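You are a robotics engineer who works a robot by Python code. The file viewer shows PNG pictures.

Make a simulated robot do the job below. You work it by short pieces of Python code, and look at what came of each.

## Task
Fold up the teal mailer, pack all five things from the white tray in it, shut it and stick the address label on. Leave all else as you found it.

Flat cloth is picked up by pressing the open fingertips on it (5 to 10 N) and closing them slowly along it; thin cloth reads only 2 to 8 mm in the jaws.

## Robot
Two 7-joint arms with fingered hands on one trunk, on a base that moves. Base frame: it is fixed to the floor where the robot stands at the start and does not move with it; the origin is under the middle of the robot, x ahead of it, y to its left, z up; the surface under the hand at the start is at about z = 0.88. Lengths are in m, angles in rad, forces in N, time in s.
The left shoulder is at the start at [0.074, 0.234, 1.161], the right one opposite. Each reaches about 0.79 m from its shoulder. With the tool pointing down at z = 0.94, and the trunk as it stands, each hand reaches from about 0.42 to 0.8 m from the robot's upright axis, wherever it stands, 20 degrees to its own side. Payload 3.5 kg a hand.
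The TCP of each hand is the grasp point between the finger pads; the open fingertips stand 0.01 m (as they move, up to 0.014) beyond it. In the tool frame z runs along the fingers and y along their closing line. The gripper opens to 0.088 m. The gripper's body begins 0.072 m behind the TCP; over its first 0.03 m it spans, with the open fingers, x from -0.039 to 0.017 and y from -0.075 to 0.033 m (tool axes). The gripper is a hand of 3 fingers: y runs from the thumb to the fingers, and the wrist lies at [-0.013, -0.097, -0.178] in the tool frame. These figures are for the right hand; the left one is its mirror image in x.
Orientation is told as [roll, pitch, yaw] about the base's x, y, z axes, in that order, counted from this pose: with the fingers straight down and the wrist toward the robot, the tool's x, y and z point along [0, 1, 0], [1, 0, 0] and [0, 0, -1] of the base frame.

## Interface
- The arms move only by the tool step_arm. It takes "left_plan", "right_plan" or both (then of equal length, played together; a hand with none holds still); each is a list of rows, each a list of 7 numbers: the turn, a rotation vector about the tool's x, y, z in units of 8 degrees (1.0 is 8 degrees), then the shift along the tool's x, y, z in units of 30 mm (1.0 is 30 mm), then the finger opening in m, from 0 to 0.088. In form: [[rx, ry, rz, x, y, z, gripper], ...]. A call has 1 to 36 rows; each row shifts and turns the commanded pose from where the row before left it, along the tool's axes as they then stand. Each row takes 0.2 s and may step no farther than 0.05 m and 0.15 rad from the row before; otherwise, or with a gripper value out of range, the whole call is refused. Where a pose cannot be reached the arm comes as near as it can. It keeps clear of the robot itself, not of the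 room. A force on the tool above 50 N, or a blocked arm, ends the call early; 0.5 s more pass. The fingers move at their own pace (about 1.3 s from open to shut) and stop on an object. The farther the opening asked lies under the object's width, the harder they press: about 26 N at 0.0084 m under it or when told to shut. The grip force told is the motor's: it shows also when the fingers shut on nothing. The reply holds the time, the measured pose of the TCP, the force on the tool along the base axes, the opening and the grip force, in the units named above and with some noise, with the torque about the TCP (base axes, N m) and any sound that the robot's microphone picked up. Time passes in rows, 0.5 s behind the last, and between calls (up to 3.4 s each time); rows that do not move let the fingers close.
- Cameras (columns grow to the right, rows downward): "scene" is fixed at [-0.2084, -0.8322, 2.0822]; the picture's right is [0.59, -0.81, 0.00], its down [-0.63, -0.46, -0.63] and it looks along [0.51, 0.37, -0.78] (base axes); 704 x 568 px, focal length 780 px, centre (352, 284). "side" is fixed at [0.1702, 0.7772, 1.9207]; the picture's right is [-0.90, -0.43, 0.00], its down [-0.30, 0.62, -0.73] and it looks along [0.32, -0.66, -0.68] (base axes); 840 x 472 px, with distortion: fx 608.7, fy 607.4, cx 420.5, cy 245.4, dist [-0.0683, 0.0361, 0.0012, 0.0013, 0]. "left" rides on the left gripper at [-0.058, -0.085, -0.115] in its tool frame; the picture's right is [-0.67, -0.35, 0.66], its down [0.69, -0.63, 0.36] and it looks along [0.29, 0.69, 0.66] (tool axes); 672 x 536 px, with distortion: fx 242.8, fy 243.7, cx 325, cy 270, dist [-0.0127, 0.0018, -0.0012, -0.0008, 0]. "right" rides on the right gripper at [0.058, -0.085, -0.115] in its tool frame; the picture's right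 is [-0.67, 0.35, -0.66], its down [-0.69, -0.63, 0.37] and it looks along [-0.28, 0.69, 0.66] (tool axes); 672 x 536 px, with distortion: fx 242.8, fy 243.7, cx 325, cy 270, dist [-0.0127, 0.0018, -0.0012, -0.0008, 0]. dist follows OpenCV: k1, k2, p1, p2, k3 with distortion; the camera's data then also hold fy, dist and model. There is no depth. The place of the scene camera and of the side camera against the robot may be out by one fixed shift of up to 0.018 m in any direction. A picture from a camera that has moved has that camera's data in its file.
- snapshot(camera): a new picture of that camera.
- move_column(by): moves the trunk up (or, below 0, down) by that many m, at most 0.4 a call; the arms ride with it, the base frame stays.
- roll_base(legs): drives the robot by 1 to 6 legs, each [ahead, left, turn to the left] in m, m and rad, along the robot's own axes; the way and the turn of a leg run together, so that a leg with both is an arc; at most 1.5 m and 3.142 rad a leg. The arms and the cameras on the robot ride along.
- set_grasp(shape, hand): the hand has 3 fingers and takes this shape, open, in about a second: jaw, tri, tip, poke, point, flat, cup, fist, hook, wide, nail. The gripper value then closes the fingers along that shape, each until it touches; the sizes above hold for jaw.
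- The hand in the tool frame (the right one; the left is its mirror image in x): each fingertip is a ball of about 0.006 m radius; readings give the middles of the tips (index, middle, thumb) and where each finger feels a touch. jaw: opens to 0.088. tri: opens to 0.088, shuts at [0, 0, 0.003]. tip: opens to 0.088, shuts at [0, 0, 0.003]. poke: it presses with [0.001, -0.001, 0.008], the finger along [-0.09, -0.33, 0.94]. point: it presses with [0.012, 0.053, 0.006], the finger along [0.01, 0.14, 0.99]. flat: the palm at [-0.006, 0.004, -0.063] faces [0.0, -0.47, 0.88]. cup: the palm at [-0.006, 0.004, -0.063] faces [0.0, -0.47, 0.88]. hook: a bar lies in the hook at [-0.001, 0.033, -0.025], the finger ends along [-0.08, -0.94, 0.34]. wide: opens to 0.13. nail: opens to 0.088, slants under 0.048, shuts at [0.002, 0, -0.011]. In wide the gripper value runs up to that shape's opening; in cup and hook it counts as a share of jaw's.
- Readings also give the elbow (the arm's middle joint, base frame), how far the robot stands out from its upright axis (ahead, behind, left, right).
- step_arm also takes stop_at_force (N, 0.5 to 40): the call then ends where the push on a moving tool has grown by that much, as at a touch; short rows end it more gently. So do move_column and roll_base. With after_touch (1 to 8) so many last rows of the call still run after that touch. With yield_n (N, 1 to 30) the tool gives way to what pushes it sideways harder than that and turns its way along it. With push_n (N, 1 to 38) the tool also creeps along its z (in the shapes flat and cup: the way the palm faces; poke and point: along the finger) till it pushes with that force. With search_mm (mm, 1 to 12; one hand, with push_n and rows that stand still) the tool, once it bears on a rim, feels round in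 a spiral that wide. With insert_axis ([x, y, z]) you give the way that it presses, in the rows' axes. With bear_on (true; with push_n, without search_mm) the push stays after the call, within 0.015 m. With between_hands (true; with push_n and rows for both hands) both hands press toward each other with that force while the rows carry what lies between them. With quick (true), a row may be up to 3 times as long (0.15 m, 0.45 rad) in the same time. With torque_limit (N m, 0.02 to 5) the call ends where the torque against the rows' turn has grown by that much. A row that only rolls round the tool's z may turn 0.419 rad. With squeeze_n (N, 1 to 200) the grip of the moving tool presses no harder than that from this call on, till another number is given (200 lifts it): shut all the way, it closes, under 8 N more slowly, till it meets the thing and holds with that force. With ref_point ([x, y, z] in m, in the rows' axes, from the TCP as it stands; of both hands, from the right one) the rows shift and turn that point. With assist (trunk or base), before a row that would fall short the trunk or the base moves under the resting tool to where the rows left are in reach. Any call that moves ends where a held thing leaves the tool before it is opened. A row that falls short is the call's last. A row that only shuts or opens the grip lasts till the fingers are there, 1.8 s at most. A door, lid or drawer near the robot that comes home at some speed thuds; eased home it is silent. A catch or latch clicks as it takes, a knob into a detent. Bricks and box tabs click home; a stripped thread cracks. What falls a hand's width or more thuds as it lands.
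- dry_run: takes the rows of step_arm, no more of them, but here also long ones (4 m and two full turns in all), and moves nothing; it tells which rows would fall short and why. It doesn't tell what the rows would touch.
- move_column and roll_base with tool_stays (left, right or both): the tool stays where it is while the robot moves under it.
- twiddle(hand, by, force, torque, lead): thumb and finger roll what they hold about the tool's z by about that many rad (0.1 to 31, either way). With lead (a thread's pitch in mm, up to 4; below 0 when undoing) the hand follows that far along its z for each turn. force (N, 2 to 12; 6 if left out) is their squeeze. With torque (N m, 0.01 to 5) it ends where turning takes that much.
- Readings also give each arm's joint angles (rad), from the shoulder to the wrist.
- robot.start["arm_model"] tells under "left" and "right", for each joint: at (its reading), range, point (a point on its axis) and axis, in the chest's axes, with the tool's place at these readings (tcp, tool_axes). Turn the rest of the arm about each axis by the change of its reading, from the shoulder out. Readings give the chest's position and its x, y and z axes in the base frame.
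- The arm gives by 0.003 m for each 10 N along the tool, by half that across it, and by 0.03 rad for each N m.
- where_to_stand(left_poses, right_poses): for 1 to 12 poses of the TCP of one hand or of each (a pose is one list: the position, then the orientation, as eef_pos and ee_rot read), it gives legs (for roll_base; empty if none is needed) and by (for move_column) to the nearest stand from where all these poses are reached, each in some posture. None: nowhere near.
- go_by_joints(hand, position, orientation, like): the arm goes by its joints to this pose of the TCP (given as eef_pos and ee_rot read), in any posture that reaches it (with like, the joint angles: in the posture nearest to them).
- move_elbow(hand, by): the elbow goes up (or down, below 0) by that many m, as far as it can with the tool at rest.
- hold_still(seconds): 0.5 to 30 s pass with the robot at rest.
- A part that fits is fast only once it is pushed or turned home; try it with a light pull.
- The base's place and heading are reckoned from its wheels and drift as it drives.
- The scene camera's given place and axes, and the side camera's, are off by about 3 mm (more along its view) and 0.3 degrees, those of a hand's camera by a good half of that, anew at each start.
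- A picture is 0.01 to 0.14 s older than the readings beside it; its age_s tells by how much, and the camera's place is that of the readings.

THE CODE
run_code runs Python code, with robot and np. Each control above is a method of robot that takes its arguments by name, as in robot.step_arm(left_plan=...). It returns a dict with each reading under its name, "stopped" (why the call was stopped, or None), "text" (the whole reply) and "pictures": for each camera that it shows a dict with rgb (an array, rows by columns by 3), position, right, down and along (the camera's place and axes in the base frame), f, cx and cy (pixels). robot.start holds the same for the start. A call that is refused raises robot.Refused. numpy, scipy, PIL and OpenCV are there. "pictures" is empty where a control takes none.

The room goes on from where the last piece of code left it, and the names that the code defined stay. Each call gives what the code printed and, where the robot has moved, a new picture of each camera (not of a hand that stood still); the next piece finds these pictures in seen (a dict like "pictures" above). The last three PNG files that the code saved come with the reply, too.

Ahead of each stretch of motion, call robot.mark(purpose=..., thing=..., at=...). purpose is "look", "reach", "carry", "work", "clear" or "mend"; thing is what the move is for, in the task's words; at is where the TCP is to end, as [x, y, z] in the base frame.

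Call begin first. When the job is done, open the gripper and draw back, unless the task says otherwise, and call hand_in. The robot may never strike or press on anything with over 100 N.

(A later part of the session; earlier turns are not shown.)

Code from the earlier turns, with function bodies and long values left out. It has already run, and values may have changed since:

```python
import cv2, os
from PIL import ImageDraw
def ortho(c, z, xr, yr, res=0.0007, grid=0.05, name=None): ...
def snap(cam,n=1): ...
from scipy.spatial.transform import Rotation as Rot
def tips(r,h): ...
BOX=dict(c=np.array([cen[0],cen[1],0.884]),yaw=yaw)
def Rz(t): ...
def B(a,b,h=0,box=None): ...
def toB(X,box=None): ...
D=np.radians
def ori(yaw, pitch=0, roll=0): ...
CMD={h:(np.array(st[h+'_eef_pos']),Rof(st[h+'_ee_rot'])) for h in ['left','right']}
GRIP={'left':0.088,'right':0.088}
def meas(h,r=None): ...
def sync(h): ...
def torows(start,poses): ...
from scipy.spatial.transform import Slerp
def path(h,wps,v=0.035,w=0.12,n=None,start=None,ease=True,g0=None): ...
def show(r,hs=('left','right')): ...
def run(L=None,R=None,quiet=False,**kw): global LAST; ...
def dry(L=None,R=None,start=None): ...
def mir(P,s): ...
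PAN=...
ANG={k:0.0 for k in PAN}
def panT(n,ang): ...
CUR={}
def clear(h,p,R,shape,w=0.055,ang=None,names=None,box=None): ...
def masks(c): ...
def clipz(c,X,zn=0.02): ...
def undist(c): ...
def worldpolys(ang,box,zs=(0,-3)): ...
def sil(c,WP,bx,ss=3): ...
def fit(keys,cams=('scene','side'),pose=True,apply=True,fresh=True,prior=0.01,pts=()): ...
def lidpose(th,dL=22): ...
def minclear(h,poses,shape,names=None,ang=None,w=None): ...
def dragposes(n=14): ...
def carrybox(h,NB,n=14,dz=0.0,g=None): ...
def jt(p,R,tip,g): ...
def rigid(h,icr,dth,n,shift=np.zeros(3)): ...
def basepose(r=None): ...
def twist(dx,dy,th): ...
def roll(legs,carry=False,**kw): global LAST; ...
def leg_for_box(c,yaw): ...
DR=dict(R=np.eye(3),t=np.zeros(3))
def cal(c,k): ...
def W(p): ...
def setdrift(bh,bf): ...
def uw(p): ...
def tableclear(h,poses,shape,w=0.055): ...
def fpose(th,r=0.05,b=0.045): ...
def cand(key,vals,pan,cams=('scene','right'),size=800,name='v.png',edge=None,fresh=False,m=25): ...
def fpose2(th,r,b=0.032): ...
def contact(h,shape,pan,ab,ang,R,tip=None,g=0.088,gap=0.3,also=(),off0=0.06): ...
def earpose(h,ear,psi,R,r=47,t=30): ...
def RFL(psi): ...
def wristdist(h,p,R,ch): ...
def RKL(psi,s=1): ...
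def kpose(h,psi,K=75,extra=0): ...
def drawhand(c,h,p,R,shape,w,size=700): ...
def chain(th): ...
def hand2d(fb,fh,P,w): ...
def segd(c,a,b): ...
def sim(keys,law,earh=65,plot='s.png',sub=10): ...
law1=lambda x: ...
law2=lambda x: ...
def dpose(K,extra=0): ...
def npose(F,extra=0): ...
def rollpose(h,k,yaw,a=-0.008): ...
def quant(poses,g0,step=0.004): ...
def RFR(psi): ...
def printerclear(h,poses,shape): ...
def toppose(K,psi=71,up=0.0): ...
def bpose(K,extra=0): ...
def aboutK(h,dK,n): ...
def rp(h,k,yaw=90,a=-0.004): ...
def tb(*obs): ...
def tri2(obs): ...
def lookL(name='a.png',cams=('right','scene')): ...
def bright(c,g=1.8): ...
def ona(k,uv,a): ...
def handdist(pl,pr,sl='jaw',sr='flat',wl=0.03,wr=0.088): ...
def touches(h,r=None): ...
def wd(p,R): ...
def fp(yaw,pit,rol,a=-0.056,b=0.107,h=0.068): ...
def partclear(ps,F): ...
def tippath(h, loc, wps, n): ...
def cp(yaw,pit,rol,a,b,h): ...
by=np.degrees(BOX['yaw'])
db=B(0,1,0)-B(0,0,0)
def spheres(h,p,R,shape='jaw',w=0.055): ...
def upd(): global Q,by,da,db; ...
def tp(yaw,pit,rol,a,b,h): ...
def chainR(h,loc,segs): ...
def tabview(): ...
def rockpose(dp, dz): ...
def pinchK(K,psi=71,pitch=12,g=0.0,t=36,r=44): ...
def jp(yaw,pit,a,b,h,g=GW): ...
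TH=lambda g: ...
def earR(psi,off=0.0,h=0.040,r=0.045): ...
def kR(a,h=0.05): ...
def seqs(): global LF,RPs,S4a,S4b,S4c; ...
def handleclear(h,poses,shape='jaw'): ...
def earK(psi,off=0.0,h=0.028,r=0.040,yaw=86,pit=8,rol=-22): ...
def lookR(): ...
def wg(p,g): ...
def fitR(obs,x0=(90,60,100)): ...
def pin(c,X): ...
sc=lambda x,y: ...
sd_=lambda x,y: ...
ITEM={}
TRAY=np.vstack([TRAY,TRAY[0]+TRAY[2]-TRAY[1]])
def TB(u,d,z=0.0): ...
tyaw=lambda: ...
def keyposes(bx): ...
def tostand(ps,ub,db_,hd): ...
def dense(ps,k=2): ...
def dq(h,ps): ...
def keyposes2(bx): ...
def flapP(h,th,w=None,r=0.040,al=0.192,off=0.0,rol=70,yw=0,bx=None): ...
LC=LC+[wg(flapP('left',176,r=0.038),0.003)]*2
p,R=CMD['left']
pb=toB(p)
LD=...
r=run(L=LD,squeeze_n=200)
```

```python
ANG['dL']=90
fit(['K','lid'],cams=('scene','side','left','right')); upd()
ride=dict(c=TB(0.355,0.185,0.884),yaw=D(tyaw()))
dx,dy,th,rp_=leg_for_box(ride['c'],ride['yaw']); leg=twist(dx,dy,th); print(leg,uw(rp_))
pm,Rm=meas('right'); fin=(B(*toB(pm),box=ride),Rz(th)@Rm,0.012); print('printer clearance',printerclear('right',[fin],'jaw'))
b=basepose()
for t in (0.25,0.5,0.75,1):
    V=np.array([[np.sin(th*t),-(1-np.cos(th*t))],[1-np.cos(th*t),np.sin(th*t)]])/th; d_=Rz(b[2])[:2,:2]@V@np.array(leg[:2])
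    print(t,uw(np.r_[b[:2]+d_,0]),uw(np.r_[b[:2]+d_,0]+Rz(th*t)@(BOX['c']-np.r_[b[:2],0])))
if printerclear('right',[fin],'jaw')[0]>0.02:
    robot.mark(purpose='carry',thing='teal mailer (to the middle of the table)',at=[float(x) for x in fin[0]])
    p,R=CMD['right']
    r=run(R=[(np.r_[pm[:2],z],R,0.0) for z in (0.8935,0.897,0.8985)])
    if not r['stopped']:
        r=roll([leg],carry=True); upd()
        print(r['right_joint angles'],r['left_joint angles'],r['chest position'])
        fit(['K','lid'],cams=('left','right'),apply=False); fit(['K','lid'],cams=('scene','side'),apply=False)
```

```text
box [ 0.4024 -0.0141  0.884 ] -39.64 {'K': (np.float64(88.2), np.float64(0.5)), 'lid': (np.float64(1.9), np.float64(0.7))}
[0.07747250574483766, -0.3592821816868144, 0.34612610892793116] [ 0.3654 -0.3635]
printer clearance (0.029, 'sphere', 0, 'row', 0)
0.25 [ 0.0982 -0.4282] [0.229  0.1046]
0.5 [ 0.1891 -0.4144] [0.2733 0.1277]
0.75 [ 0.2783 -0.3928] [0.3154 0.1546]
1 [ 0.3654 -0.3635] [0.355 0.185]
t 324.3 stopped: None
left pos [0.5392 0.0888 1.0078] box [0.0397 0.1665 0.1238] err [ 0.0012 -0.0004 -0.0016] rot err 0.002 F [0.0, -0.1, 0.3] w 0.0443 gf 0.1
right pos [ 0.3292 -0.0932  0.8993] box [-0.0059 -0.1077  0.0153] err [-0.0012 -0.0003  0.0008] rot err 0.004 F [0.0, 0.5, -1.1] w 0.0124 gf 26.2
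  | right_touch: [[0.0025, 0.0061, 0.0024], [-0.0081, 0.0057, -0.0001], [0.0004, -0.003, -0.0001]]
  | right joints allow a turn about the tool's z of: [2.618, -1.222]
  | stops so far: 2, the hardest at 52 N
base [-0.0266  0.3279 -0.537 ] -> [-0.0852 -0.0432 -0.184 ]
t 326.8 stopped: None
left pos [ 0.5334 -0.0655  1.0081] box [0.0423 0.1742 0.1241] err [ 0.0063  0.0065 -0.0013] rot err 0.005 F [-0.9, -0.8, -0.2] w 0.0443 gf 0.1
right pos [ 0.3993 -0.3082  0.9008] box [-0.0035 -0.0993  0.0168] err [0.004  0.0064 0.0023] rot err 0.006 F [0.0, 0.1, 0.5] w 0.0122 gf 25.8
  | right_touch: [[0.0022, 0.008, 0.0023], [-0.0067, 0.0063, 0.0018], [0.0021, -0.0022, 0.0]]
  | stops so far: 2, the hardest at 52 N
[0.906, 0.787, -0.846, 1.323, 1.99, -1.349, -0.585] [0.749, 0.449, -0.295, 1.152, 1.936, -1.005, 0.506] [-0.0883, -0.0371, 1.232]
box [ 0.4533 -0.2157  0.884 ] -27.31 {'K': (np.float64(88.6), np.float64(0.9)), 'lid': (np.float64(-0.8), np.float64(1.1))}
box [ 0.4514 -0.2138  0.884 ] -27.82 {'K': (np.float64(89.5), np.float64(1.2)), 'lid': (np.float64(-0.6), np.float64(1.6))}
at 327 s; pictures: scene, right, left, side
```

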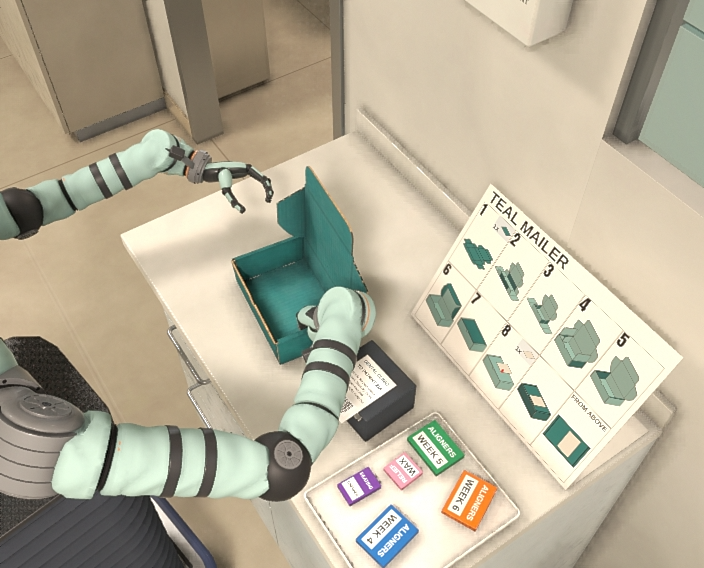

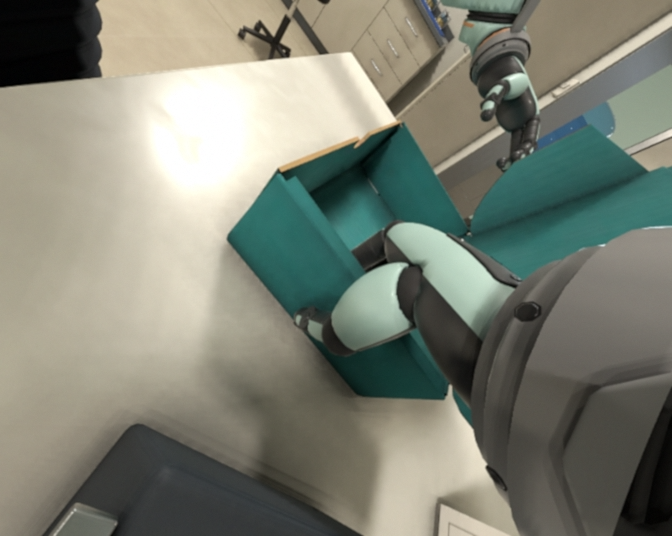

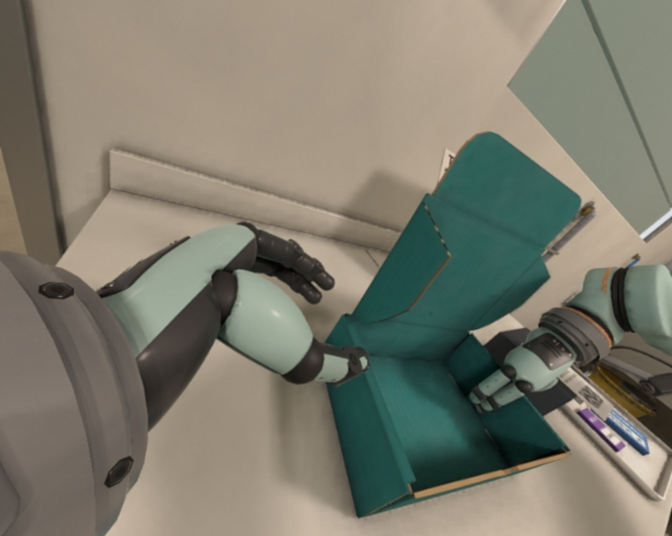

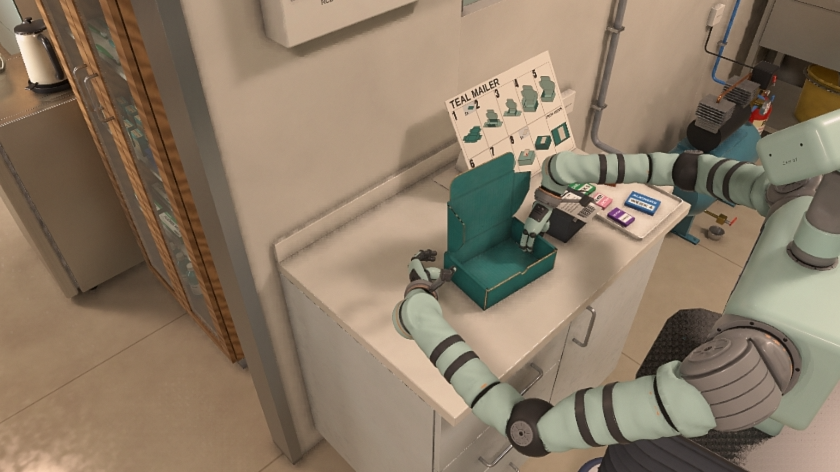

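```python
r=robot.hold_still(seconds=0.5); LAST=r; show(r); print(basepose())
for h in ('left','right'):
    d=robot.dry_run(**{h+'_plan':[[0,0,0,0,0,0,GRIP[h]]]}); print(d['text']); print(tips(r,h).round(4))
BOX.update(c=np.array([0.4533,-0.2157,0.884]),yaw=D(-27.4)); upd()
fit(['K','lid'],cams=('left','right')); bh=dict(BOX); 
fit(['K','lid'],cams=('left',),apply=False); fit(['K','lid'],cams=('right',),apply=False)
fit([],cams=('scene','side')); bf=dict(BOX)
print(bh,bf)
```

```text
t 327.3 stopped: None
left pos [ 0.5332 -0.0691  1.0083] box [0.0433 0.1708 0.1243] err [ 0.0061  0.0029 -0.0011] rot err 0.006 F [-0.7, -0.6, 0.6] w 0.0443 gf 0.1
right pos [ 0.3998 -0.3104  0.9008] box [-0.0023 -0.1012  0.0168] err [0.0045 0.0042 0.0023] rot err 0.006 F [0.3, 0.1, -1.1] w 0.0121 gf 25.9
  | left_mean force: [-0.16, -0.3, -0.13]
  | right_mean force: [-0.27, -0.19, 0.14]
  | right_touch: [[0.0027, 0.0078, 0.001], [-0.0076, 0.0059, 0.0004], [0.0025, -0.0022, 0.0002]]
  | stops so far: 2, the hardest at 52 N
[-0.0852 -0.043  -0.184 ]
every row is in reach
left fingertips at the last pose, as now bent (base frame): [[0.557, -0.082, 1.013], [0.559, -0.077, 0.999], [0.504, -0.061, 1.008]]
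[[ 0.5582 -0.0821  1.012 ]
 [ 0.5603 -0.0786  0.9984]
 [ 0.5057 -0.0617  1.0077]]
every row is in reach
right fingertips at the last pose, as now bent (base frame): [[0.4, -0.299, 0.897], [0.41, -0.304, 0.898], [0.395, -0.315, 0.9]]
[[ 0.3999 -0.2993  0.8981]
 [ 0.4104 -0.305   0.9008]
 [ 0.3961 -0.3152  0.9011]]
box [ 0.4534 -0.2161  0.884 ] -27.02 {'K': (np.float64(89.6), np.float64(0.8)), 'lid': (np.float64(-2.1), np.float64(1.1))}
box [ 0.453  -0.2196  0.884 ] -26.2 {'K': (np.float64(88.5), np.float64(1.2)), 'lid': (np.float64(-0.7), np.float64(1.6))}
box [ 0.4548 -0.2153  0.884 ] -28.25 {'K': (np.float64(90.7), np.float64(1.4)), 'lid': (np.float64(-3.0), np.float64(2.4))}
box [ 0.4483 -0.2136  0.884 ] -27.44 {}
{'c': array([ 0.4534, -0.2161,  0.884 ]), 'yaw': np.float64(-0.47153944218154215)} {'c': array([ 0.4483, -0.2136,  0.884 ]), 'yaw': np.float64(-0.4788391439215842)}
at 327 s; pictures: scene, side
```

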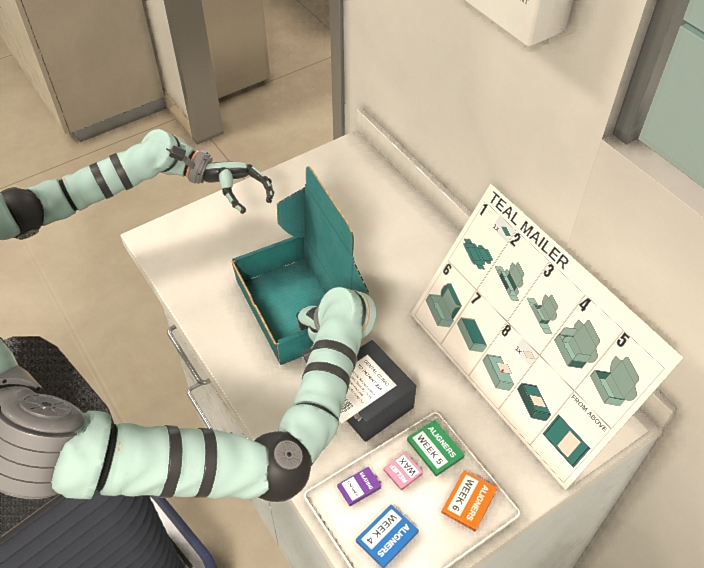

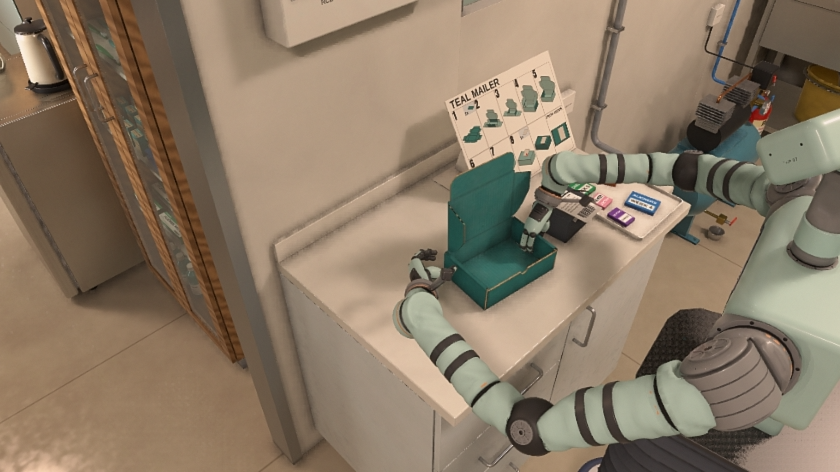

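```python
sync('left'); sync('right')
def drift(c,dth,t):
    # rigid correction of everything that was measured with the fixed cameras
    global TRAY
    Qd=Rz(D(dth)); c=np.r_[c[:2],0]; tt=c-Qd@c+np.r_[t[:2],0]
    DR['t']=Qd@DR['t']+tt; DR['R']=Qd@DR['R']
    for it in ITEM.values(): it['c']=Qd@it['c']+tt; it['C']=it['C']@Qd.T+tt; it['yaw']+=dth
    TRAY=TRAY@Qd.T+tt
drift(bf['c'],0.2,np.array([0.0048,-0.003]))
BOX.update(bh); ANG.update(K=88.5,lid=-0.5); fit(['K','lid'],cams=('scene','side','left','right')); upd()
GY={'purple':lambda:ITEM['purple']['yaw']-90,'pink':lambda:ITEM['pink']['yaw']-90,'blue':lambda:ITEM['blue']['yaw']-90,'orange':lambda:ITEM['orange']['yaw']+90,'green':lambda:ITEM['green']['yaw']}
GWID={'purple':0.0586,'pink':0.045,'blue':0.079,'orange':0.080,'green':0.0585}
GOPEN={'purple':0.068,'pink':0.052,'blue':0.088,'orange':0.088,'green':0.066}
def gpose(n,z,w=None,dy=0.0):
    R=ori(GY[n]()); return (np.r_[ITEM[n]['c'][:2],z]+R@np.array([0.001,dy,0]),R,GOPEN[n] if w is None else w)
p,R=CMD['right']; pb=toB(p)
A0=[(p,R,0.028)]*2
A1=path('right',[(B(pb[0],pb[1]-0.001,0.045),R,0.028),(B(pb[0]-0.004,pb[1]-0.004,0.095),ori(by+92,-2),0.028),(TB(0.56,0.125,1.012),ori(by+58),0.05),(TB(0.68,0.095,1.0),ori(GY['purple']()+12),0.068),gpose('purple',0.955)],v=0.034,w=0.125,g0=0.028)
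A1=quant(A1,0.028); A1[-1]=wg(A1[-1],0.068); A1[-2]=wg(A1[-2],0.068)
for i,x in enumerate(A1): print(i,(toB(x[0])*1000).round(0),uw(x[0]).round(3),round(x[2],3),{k:v for k,v in clear('right',x[0],x[1],'jaw',x[2]).items() if v[0]<15},printerclear('right',[x],'jaw')[0])
d=dry(R=A0+A1+[gpose('purple',0.895)])
```

```text
box [ 0.4537 -0.2164  0.884 ] -27.1 {'K': (np.float64(88.2), np.float64(0.6)), 'lid': (np.float64(0.2), np.float64(0.8))}
0 [  -5. -109.   28.] [0.462 0.178] 0.028 {'eFR': (7.8, 12), 'eKR': (10.3, 20), 'oR': (11.3, 12), 'sR': (7.0, 7), 'iR': (3.3, 12)} 0.039
1 [  -5. -109.   53.] [0.463 0.177] 0.028 {'eFR': (7.0, 12), 'eKR': (9.5, 20), 'oR': (10.5, 12), 'sR': (5.4, 11), 'iR': (2.5, 12)} 0.042
2 [  -8. -111.   89.] [0.464 0.174] 0.028 {} 0.047
3 [ -13. -117.  103.] [0.469 0.169] 0.028 {} 0.048
4 [ -20. -134.  113.] [0.485 0.16 ] 0.036 {} 0.04
5 [ -28. -157.  121.] [0.507 0.148] 0.04 {} 0.037
6 [ -36. -183.  126.] [0.531 0.137] 0.044 {} 0.041
7 [ -43. -207.  128.] [0.555 0.127] 0.049 {} 0.043
8 [ -48. -228.  128.] [0.574 0.12 ] 0.049 {} 0.043
9 [ -52. -248.  127.] [0.594 0.113] 0.055 {} 0.042
10 [ -55. -269.  126.] [0.614 0.107] 0.055 {} 0.041
11 [ -58. -290.  123.] [0.635 0.102] 0.061 {} 0.038
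12 [ -59. -311.  120.] [0.655 0.098] 0.061 {} 0.035
13 [ -59. -332.  117.] [0.676 0.095] 0.067 {} 0.032
14 [ -56. -354.  103.] [0.699 0.095] 0.067 {} 0.024
15 [ -53. -371.   81.] [0.716 0.096] 0.068 {} 0.033
16 [ -51. -379.   71.] [0.724 0.096] 0.068 {} 0.041
every row is in reach
right fingertips at the last pose, as now bent (base frame): [[0.247, -0.532, 0.892], [0.241, -0.542, 0.893], [0.23, -0.527, 0.894]]
at 327 s; pictures: scene, side
```

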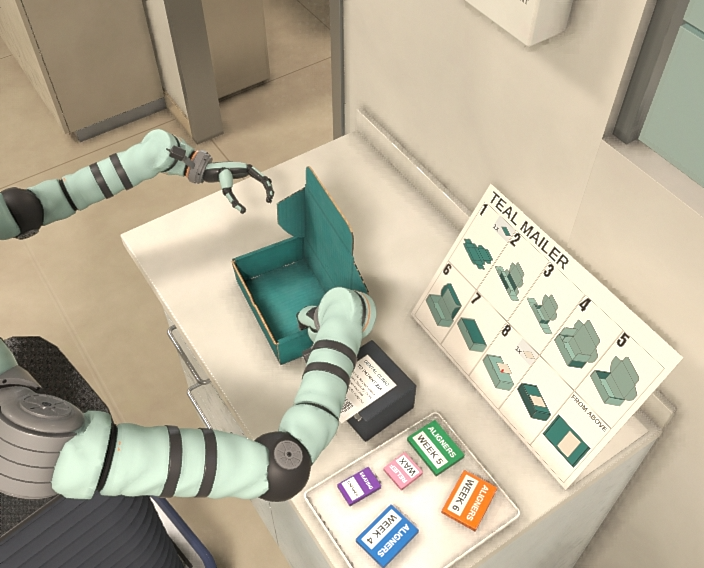

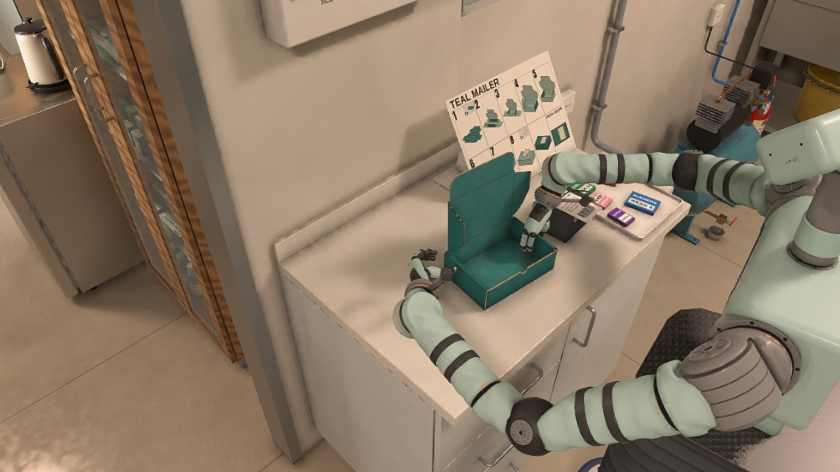

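```python
A0=[(p,R,0.034)]*2
A1=[(x[0]+db*0.0015*(i<3),x[1],max(x[2],0.034) if x[2]<0.037 else x[2]) for i,x in enumerate(A1)]
A1=[wg(x,0.034) if x[2]<0.037 else x for x in A1]
robot.mark(purpose='reach',thing='purple pack (seating chewies) in the white tray',at=[float(x) for x in gpose('purple',0.895)[0]])
r=run(R=A0+A1)
def trayview(name='a.png',xr=(0.10,0.44),yr=(-0.76,-0.44),res=0.0003,items=None):
    c=CUR['right']=cal(snap('right',4),'right'); im=ortho(c,0.896,xr,yr,res=res,grid=0.02); d=ImageDraw.Draw(im)
    f=lambda X:((yr[1]-X[1])/res,(xr[1]-X[0])/res)
    for n,it in ITEM.items():
        if items is None or n in items: d.line([f(x) for x in list(it['C'])+[it['C'][0]]],fill=(255,255,0))
    d.line([f(x) for x in list(TRAY)+[TRAY[0]]],fill=(0,0,255)); im.save(name)
trayview()
fit(['K','lid'],cams=('scene','side','left')); upd()
```

```text
t 332.7 stopped: None
left pos [ 0.5329 -0.0694  1.0084] box [0.0035 0.167  0.1244] err [-0.0003 -0.0003  0.0001] rot err 0.0 F [-1.0, 0.6, 0.2] w 0.0443 gf 0.0
right pos [ 0.2356 -0.5315  0.9529] box [-0.0506 -0.3798  0.0689] err [ 0.0004 -0.0007 -0.0021] rot err 0.002 F [0.1, 1.1, 0.1] w 0.0667 gf 0.0
  | right joints allow a turn about the tool's z of: [1.222, -0.349]
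  | stops so far: 2, the hardest at 52 N
box [ 0.4541 -0.2176  0.884 ] -27.01 {'K': (np.float64(89.1), np.float64(0.8)), 'lid': (np.float64(-0.6), np.float64(1.0))}
at 333 s; pictures: scene, right, side, a.png
```

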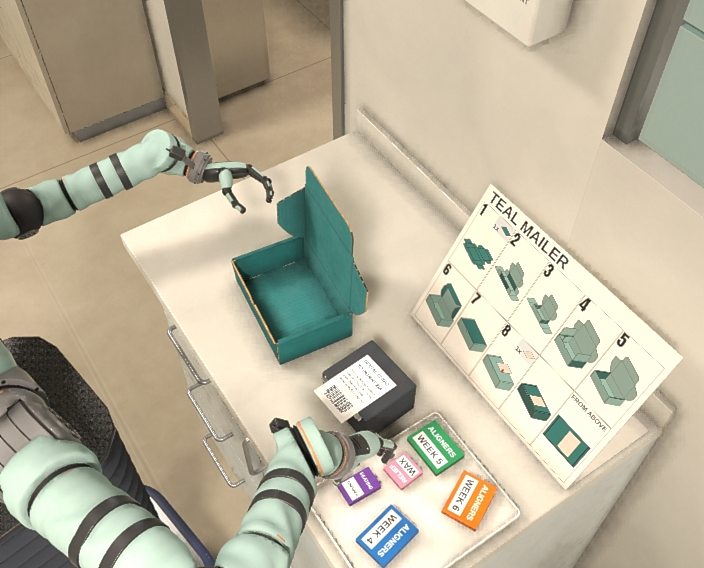

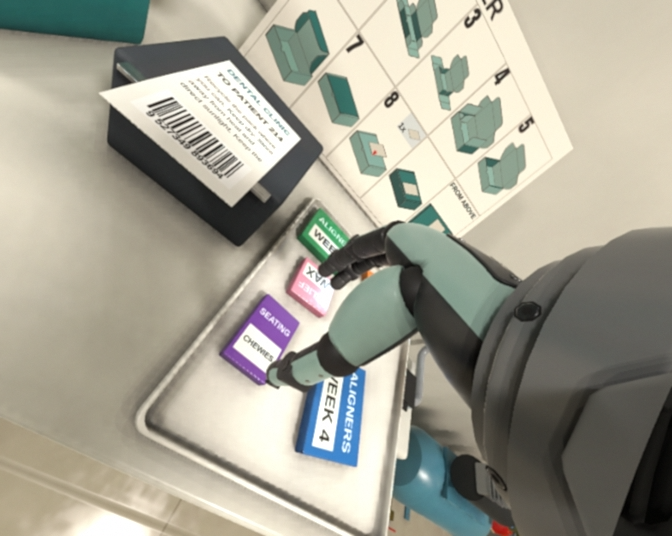

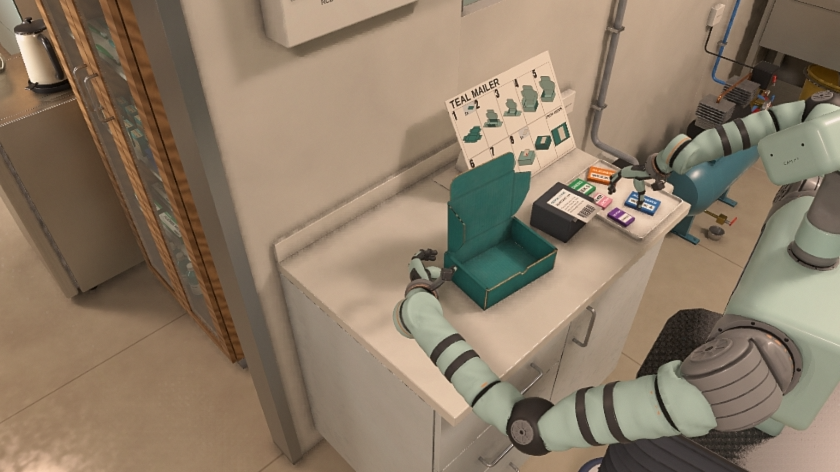

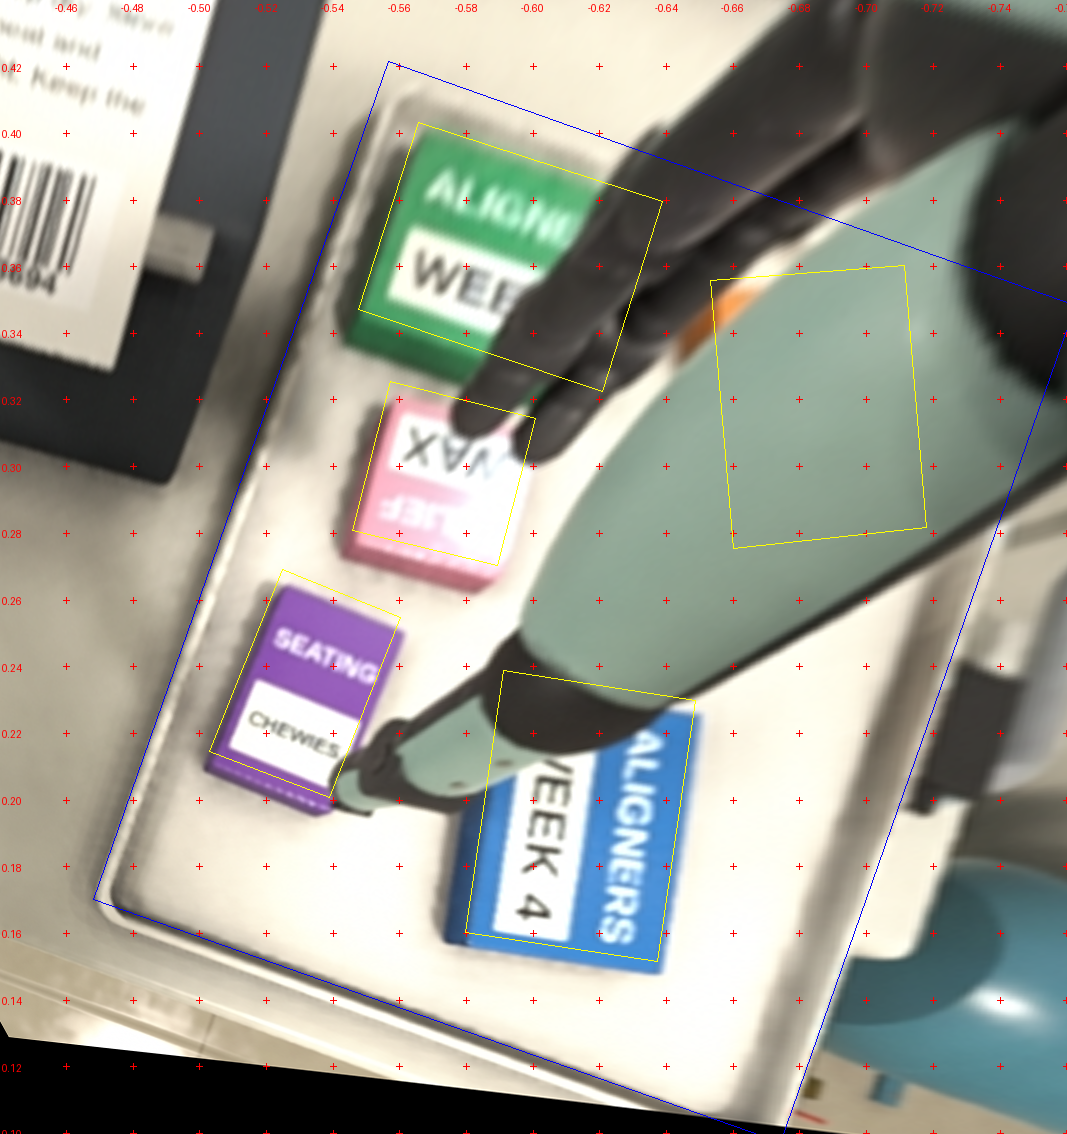

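```python
LABVIEW=dict(CUR['right'])
def shiftitems(dx,dy,names=None):
    for n,it in ITEM.items():
        if names is None or n in names: it['c']=it['c']+np.array([dx,dy,0]); it['C']=it['C']+np.array([dx,dy,0])
shiftitems(-0.0035,-0.001)
def grab(n,z=0.8955,sq=10,pre=None):
    P=path('right',(pre or [])+[gpose(n,z+0.02),gpose(n,z)],v=0.016,g0=GOPEN[n])
    r=run(R=P,quiet=True); p,R=meas('right'); print('down',p,'err',p-CMD['right'][0],'F',r['right_ft_force'],r['stopped'],r.get('right_touch'))
    if r['stopped'] or abs(r['right_ft_force'][2])>8: return r
    r=run(R=[wg(P[-1],GWID[n]-0.012)]*2,squeeze_n=sq); print(r.get('right_touch'),r['right_fingertips']); return r
r=grab('purple')
```

```text
down [ 0.2308 -0.5334  0.8946] err [-0.0009 -0.0016 -0.0009] F [-0.4, -0.3, 0.2] None None
t 335.6 stopped: None
left pos [ 0.533  -0.0695  1.0083] box [0.003  0.1678 0.1243] err [-0.0002 -0.0004  0.    ] rot err 0.0 F [0.8, -0.2, 0.2] w 0.0443 gf 0.0
right pos [ 0.2311 -0.5336  0.8948] box [-0.0552 -0.3828  0.0108] err [-0.0006 -0.0018 -0.0007] rot err 0.005 F [-0.3, -0.9, -0.1] w 0.054 gf 10.7
  | left_mean force: [0.04, -0.17, 0.17]
  | right_mean force: [0.02, 0.19, 0.15]
  | right_touch: [[0.0055, 0.0312, 0.003], [-0.0089, 0.0299, 0.0028], [0.0004, -0.0295, 0.0022]]
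  | right joints allow a turn about the tool's z of: [1.222, -0.349]
  | stops so far: 2, the hardest at 52 N
[[0.0055, 0.0312, 0.003], [-0.0089, 0.0299, 0.0028], [0.0004, -0.0295, 0.0022]] [[0.0044, 0.0333, 0.0035], [-0.0084, 0.0341, 0.0027], [0.0001, -0.0348, 0.0021]]
at 336 s; pictures: scene, right, side
```

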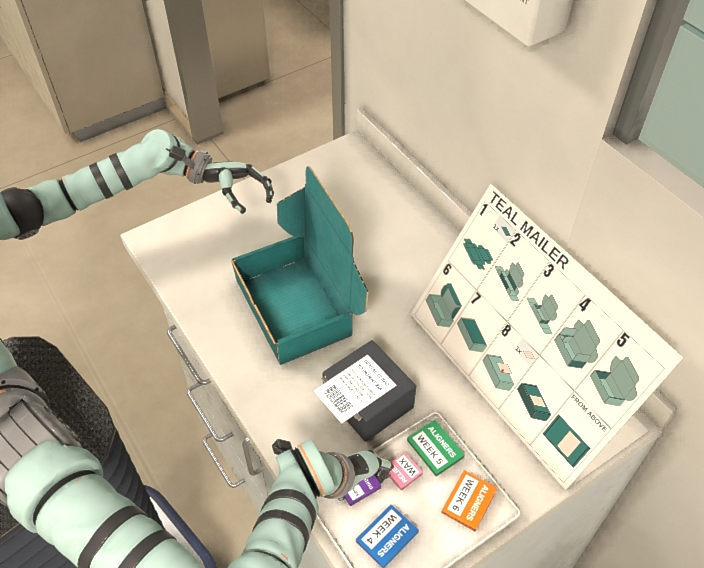

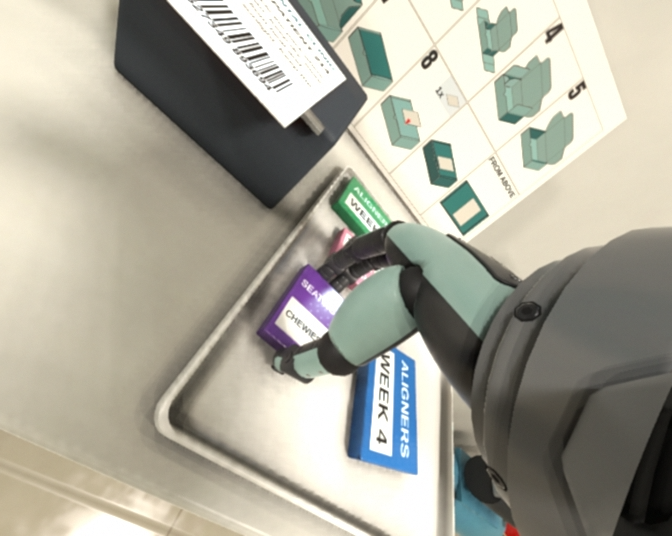

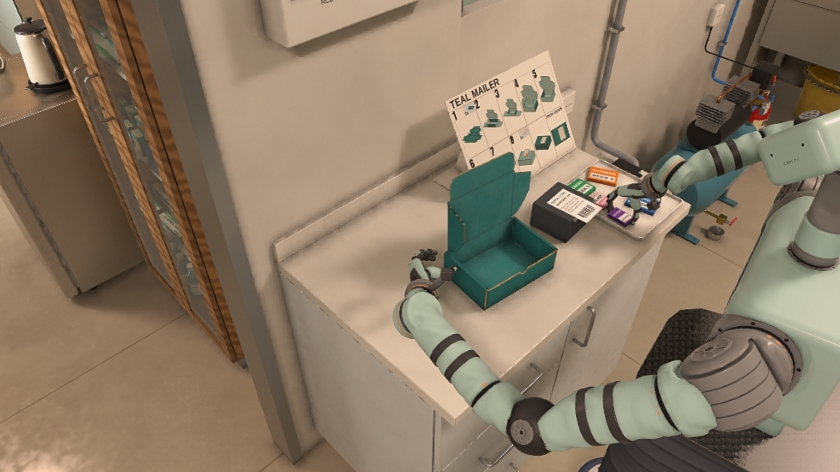

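```python
def carrypath(n,a,b,h):
    p,R=CMD['right']; g=GRIP['right']; u0,d0=uw(p); Rb=ori(by); Sl=Slerp([0,1],Rot.from_matrix([R,Rb])); Ro=lambda t:Sl(t).as_matrix()
    top=B(a,b,0.0); u1,d1=uw(top); dm=min(d0,0.16)*0.5+0.07
    wps=[(p+[0,0,0.035],R,g),(TB(u0-0.015,d0*0.8+dm*0.2,0.985),Ro(0.2),g),(TB(0.61,dm,1.012),Ro(0.55),g),(B(a,b-0.03,0.112),Ro(0.95),g),(B(a,b-0.002,0.070),Rb,g),(B(a,b,h+0.016),Rb,g)]
    P=path('right',wps,v=0.036,w=0.12); return P[:-1]+[(B(a,b,h+x),Rb,g) for x in (0.014,0.006,0.0015,0.0)]
def itemclear(n,P):
    # clearance of the carried pack from the mailer's panels and the printer with its label
    hx=(ITEM[n]['L']+ITEM[n]['Wd']-GWID[n])/2; hy=GWID[n]/2; best=(9,); bp=9
    loc=np.array([[sx*hx,sy*hy,z] for sx in np.linspace(-1,1,5) for sy in np.linspace(-1,1,5) for z in (0,0.011)])
    for i,(p,R,g) in enumerate(dense(P,3)):
        c=p+loc@R.T; cb=toB(c)
        for k in ('F','K','lid','dL','dR','oR','sR','iR','iL','sL'):
            M=np.linalg.inv(panT(k,ANG)); l=(cb@M[:3,:3].T+M[:3,3])*1000; poly=np.array(PAN[k][3],np.float32)
            dd=np.array([max(0,-cv2.pointPolygonTest(poly,(float(x),float(y)),True)) for x,y,_ in l]); d=(np.hypot(dd,l[:,2]+1.5)-1.5).min()/1000
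            if d<best[0]: best=(round(float(d),4),k,i//3)
        t=np.array([uw(x) for x in c]); bp=min(bp,np.linalg.norm(np.c_[np.maximum(0,np.abs(t[:,0]-0.603)-0.07),np.maximum(0,np.abs(t[:,1]-0.17)-0.1),np.maximum(0,c[:,2]-0.962)],axis=1).min())
    return best,round(float(bp),4)
def place(n,a,b,h):
    P=carrypath(n,a,b,h); ic=itemclear(n,P); mc=minclear('right',[wg(x,GWID[n]+0.008) for x in P],'jaw',names=[k for k in PAN if k!='base']); pc=printerclear('right',[wg(x,GWID[n]) for x in P],'jaw')
    hd=min(handdist(CMD['left'],x,'jaw','jaw',GRIP['left'],GWID[n])[0] for x in P); d=robot.dry_run(right_plan=torows(CMD['right'],P))['text']
    print(len(P),ic,mc,pc,hd,d[:200])
    if 'every row' not in d or ic[0][0]<0.008 or ic[1]<0.015 or mc[0]<3 or pc[0]<0.015: print('NOT RUN'); return None
    robot.mark(purpose='carry',thing=NAME[n]+' into the teal mailer',at=[float(x) for x in P[-1][0]])
    r=run(R=P); print(r.get('right_touch')); return r
NAME={'purple':'purple pack (seating chewies)','pink':'pink pack (relief wax)','blue':'blue pack (aligners week 4)','orange':'orange pack (aligners week 6)','green':'green pack (aligners week 5)'}
r=place('purple',0.0,-0.058,0.0110)
```

```text
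19 ((0.0163, 'sR', 12), 0.019) (16.6, 'K', 'sphere', 16, 'row', 18) (0.033, 'sphere', 12, 'row', 4) 144.3 every row is in reach
right fingertips at the last pose, as now bent (base frame): [[0.46, -0.28, 0.891], [0.454, -0.292, 0.891], [0.397, -0.254, 0.892]]
t 339.7 stopped: None
left pos [ 0.5337 -0.0688  1.0074] box [0.0033 0.1687 0.1234] err [ 0.0005  0.0003 -0.0009] rot err 0.002 F [-0.3, -0.5, -0.1] w 0.0443 gf 0.0
right pos [ 0.4279 -0.2686  0.8938] box [-0.0002 -0.0573  0.0098] err [ 0.0001  0.0007 -0.0012] rot err 0.003 F [-0.5, -0.7, 1.6] w 0.0538 gf 9.8
  | right_touch: [[0.0051, 0.0299, 0.0031], [-0.0098, 0.0304, 0.0029], [-0.0001, -0.0298, 0.0015]]
  | right joints allow a turn about the tool's z of: [1.571, -2.443]
  | stops so far: 2, the hardest at 52 N
[[0.0051, 0.0299, 0.0031], [-0.0098, 0.0304, 0.0029], [-0.0001, -0.0298, 0.0015]]
at 340 s; pictures: scene, right, side
```

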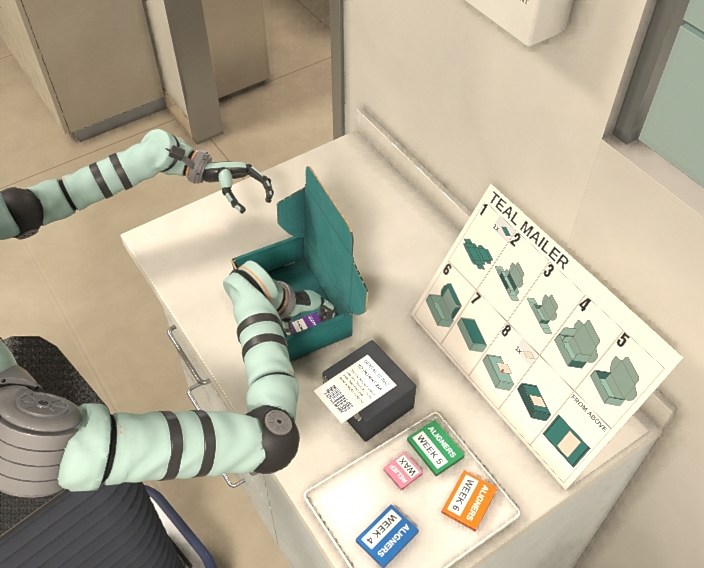

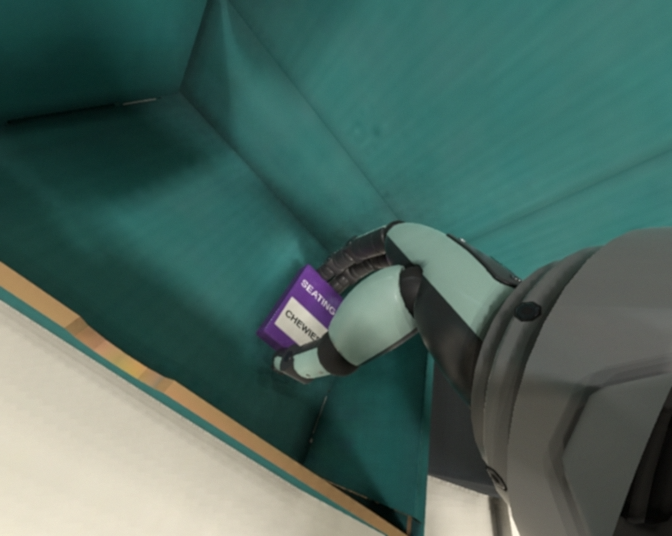

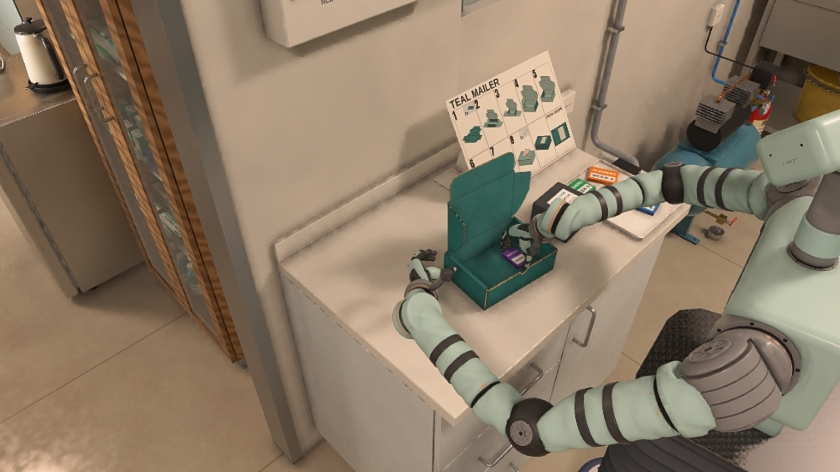

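```python
def back(nprev,n,zpre=0.935):
    p,R=CMD['right']; pb=toB(p); g=min(0.088,GWID[nprev]+0.009); G=gpose(n,zpre); u0,d0=uw(G[0]); dm=min(d0,0.16)*0.5+0.065
    Sl=Slerp([0,1],Rot.from_matrix([R,G[1]])); Ro=lambda t:Sl(t).as_matrix()
    P1=path('right',[(B(pb[0],pb[1],0.06),R,g),(B(pb[0]-0.004,pb[1]-0.022,0.108),Ro(0.05),g),(TB(0.61,dm,1.012),Ro(0.5),g),(TB(u0-0.015,d0*0.85+dm*0.15,0.985),Ro(0.9),g),G],v=0.038,w=0.125,g0=g)
    P1=[wg(x,g if uw(x[0])[0]<0.5 else GOPEN[n]) for x in P1]; P=[(p,R,g)]*1+P1
    mc=minclear('right',P,'jaw',names=[k for k in PAN if k!='base']); pc=printerclear('right',P,'jaw'); d=robot.dry_run(right_plan=torows(CMD['right'],P+[gpose(n,0.895)]))['text']
    print(len(P),mc,pc,d[:120])
    if 'every row' not in d or mc[0]<3 or pc[0]<0.015: print('NOT RUN'); return None
    robot.mark(purpose='clear',thing=NAME[nprev],at=[float(x) for x in P[0][0]])
    r=run(R=P[:1],quiet=True)
    robot.mark(purpose='reach',thing=NAME[n]+' in the white tray',at=[float(x) for x in gpose(n,0.895)[0]])
    r=run(R=P[1:]); return r
r=back('purple','pink')
trayview(xr=(0.22,0.44),yr=(-0.70,-0.48),res=0.00022,items=('pink','green','orange','blue'))
```

```text
16 (16.4, 'K', 'sphere', 16, 'row', 0) (0.035, 'sphere', 12, 'row', 11) every row is in reach
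right fingertips at the last pose, as now bent (base frame): [[0.328, -0.576, 0.891], [0.326, -0.5
t 345.0 stopped: None
left pos [ 0.5326 -0.0687  1.0087] box [0.0023 0.1683 0.1247] err [-0.0006  0.0004  0.0004] rot err 0.001 F [-0.3, 0.3, 0.1] w 0.0443 gf 0.1
right pos [ 0.2967 -0.572   0.9363] box [ 0.0207 -0.3872  0.0523] err [0.0021 0.0012 0.0013] rot err 0.007 F [-0.6, -0.5, 0.6] w 0.0518 gf 0.1
  | right joints allow a turn about the tool's z of: [1.571, -4.538]
  | stops so far: 2, the hardest at 52 N
at 345 s; pictures: scene, right, side, a.png
```

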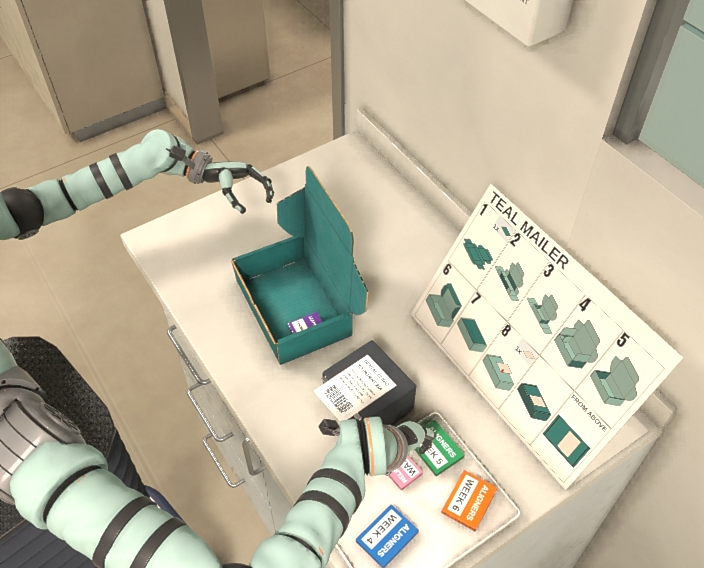

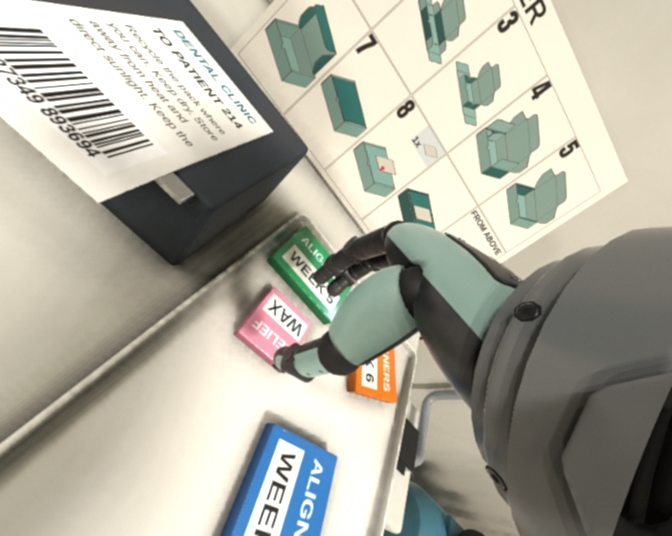

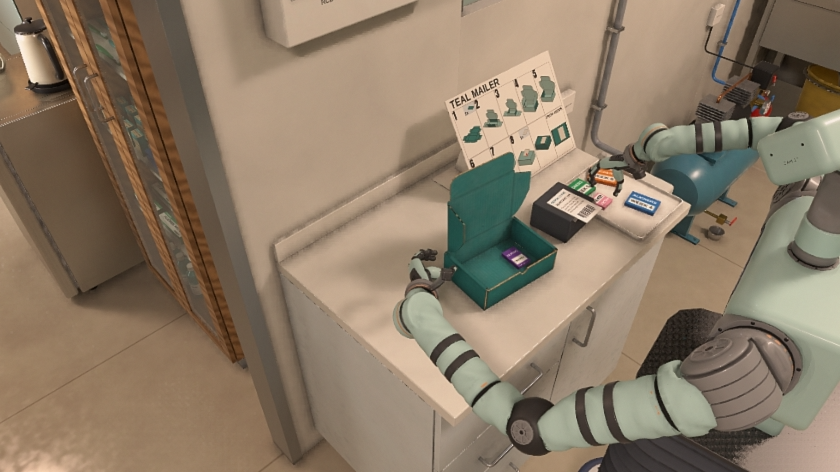

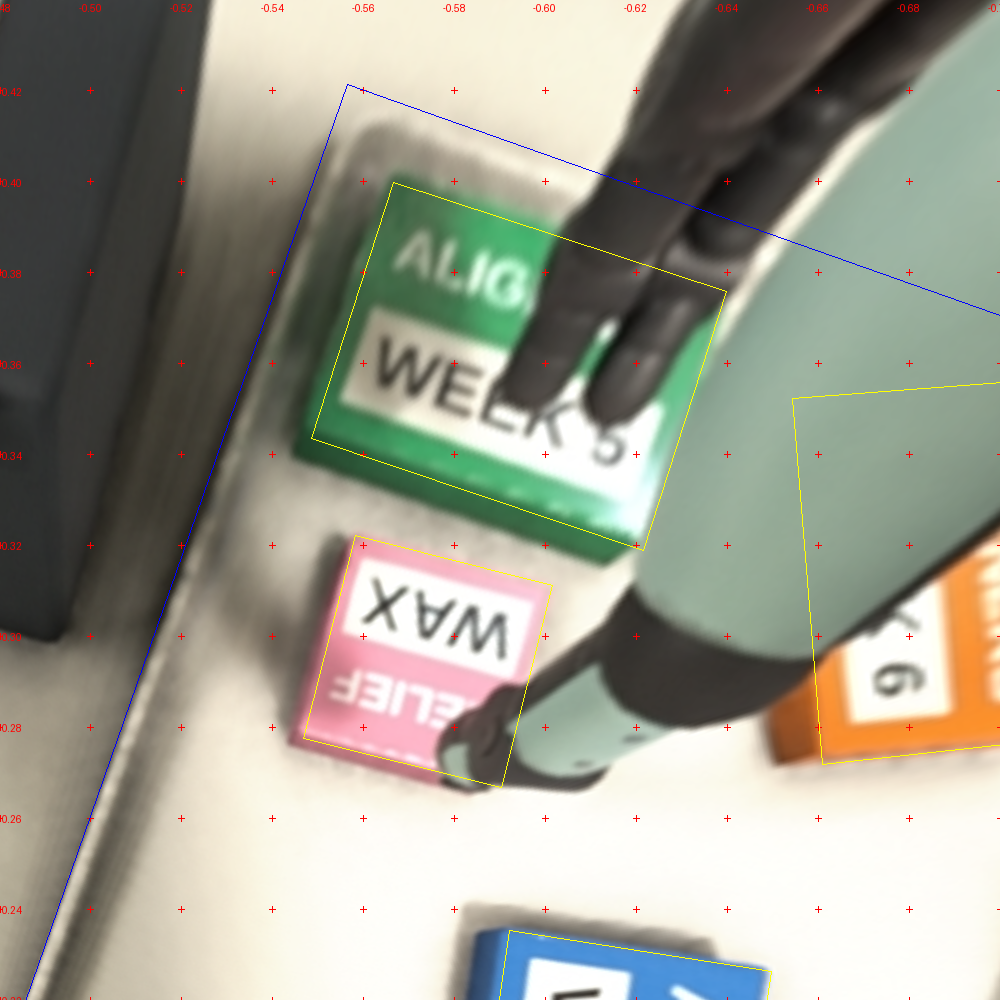

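```python
shiftitems(-0.0008,0.0002,['pink'])
r=grab('pink')
ok=lambda r,n: (not r['stopped']) and abs(r['right_grip_width']-GWID[n]+0.0035)<0.005 and r['right_gripper_force']>6
if ok(r,'pink'):
    zg=meas('right')[0][2]-0.884
    r=place('pink',0.0,-0.009,zg+0.0005)
```

```text
down [ 0.2944 -0.5735  0.8946] err [ 0.0006 -0.0005 -0.0009] F [-0.2, -0.6, 1.0] None None
t 347.6 stopped: None
left pos [ 0.5326 -0.0686  1.0086] box [0.0023 0.1684 0.1246] err [-0.0006  0.0005  0.0003] rot err 0.001 F [0.5, -0.3, -0.9] w 0.0443 gf 0.0
right pos [ 0.2948 -0.5712  0.8943] box [ 0.0186 -0.3874  0.0103] err [ 0.001   0.0018 -0.0012] rot err 0.008 F [-0.1, 0.2, 0.4] w 0.0406 gf 10.2
  | left_mean force: [-0.04, -0.11, -0.04]
  | right_mean force: [-0.24, 0.16, 0.33]
  | right_touch: [[0.0049, 0.0218, 0.0035], [-0.0084, 0.0217, 0.0033], [0.0007, -0.0233, 0.0026]]
  | right joints allow a turn about the tool's z of: [1.571, -0.175]
  | stops so far: 2, the hardest at 52 N
[[0.0049, 0.0218, 0.0035], [-0.0084, 0.0217, 0.0033], [0.0007, -0.0233, 0.0026]] [[0.0052, 0.0251, 0.0025], [-0.009, 0.0258, 0.003], [0.0002, -0.0273, 0.0026]]
20 ((0.0431, 'iR', 11), 0.0255) (20.0, 'K', 'sphere', 16, 'row', 19) (0.036, 'sphere', 12, 'row', 4) 101.5 every row is in reach
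right fingertips at the last pose, as now bent (base frame): [[0.475, -0.233, 0.89], [0.468, -0.245, 0.89], [0.425, -0.213, 0.891]]
t 352.6 stopped: None
left pos [ 0.5328 -0.0677  1.0085] box [0.002  0.1693 0.1245] err [-0.0004  0.0014  0.0002] rot err 0.004 F [-0.2, 0.3, 0.1] w 0.0443 gf 0.0
right pos [ 0.4484 -0.2247  0.8947] box [-0.0019 -0.0089  0.0107] err [-0.0016  0.0009 -0.0001] rot err 0.006 F [-0.3, 0.3, 0.5] w 0.0399 gf 9.6
  | right_touch: [[0.0054, 0.0226, 0.0032], [-0.0093, 0.0217, 0.0027], [0.0004, -0.0235, 0.0018]]
  | right joints allow a turn about the tool's z of: [1.396, -2.269]
  | stops so far: 2, the hardest at 52 N
[[0.0054, 0.0226, 0.0032], [-0.0093, 0.0217, 0.0027], [0.0004, -0.0235, 0.0018]]
at 353 s; pictures: scene, right, side
```

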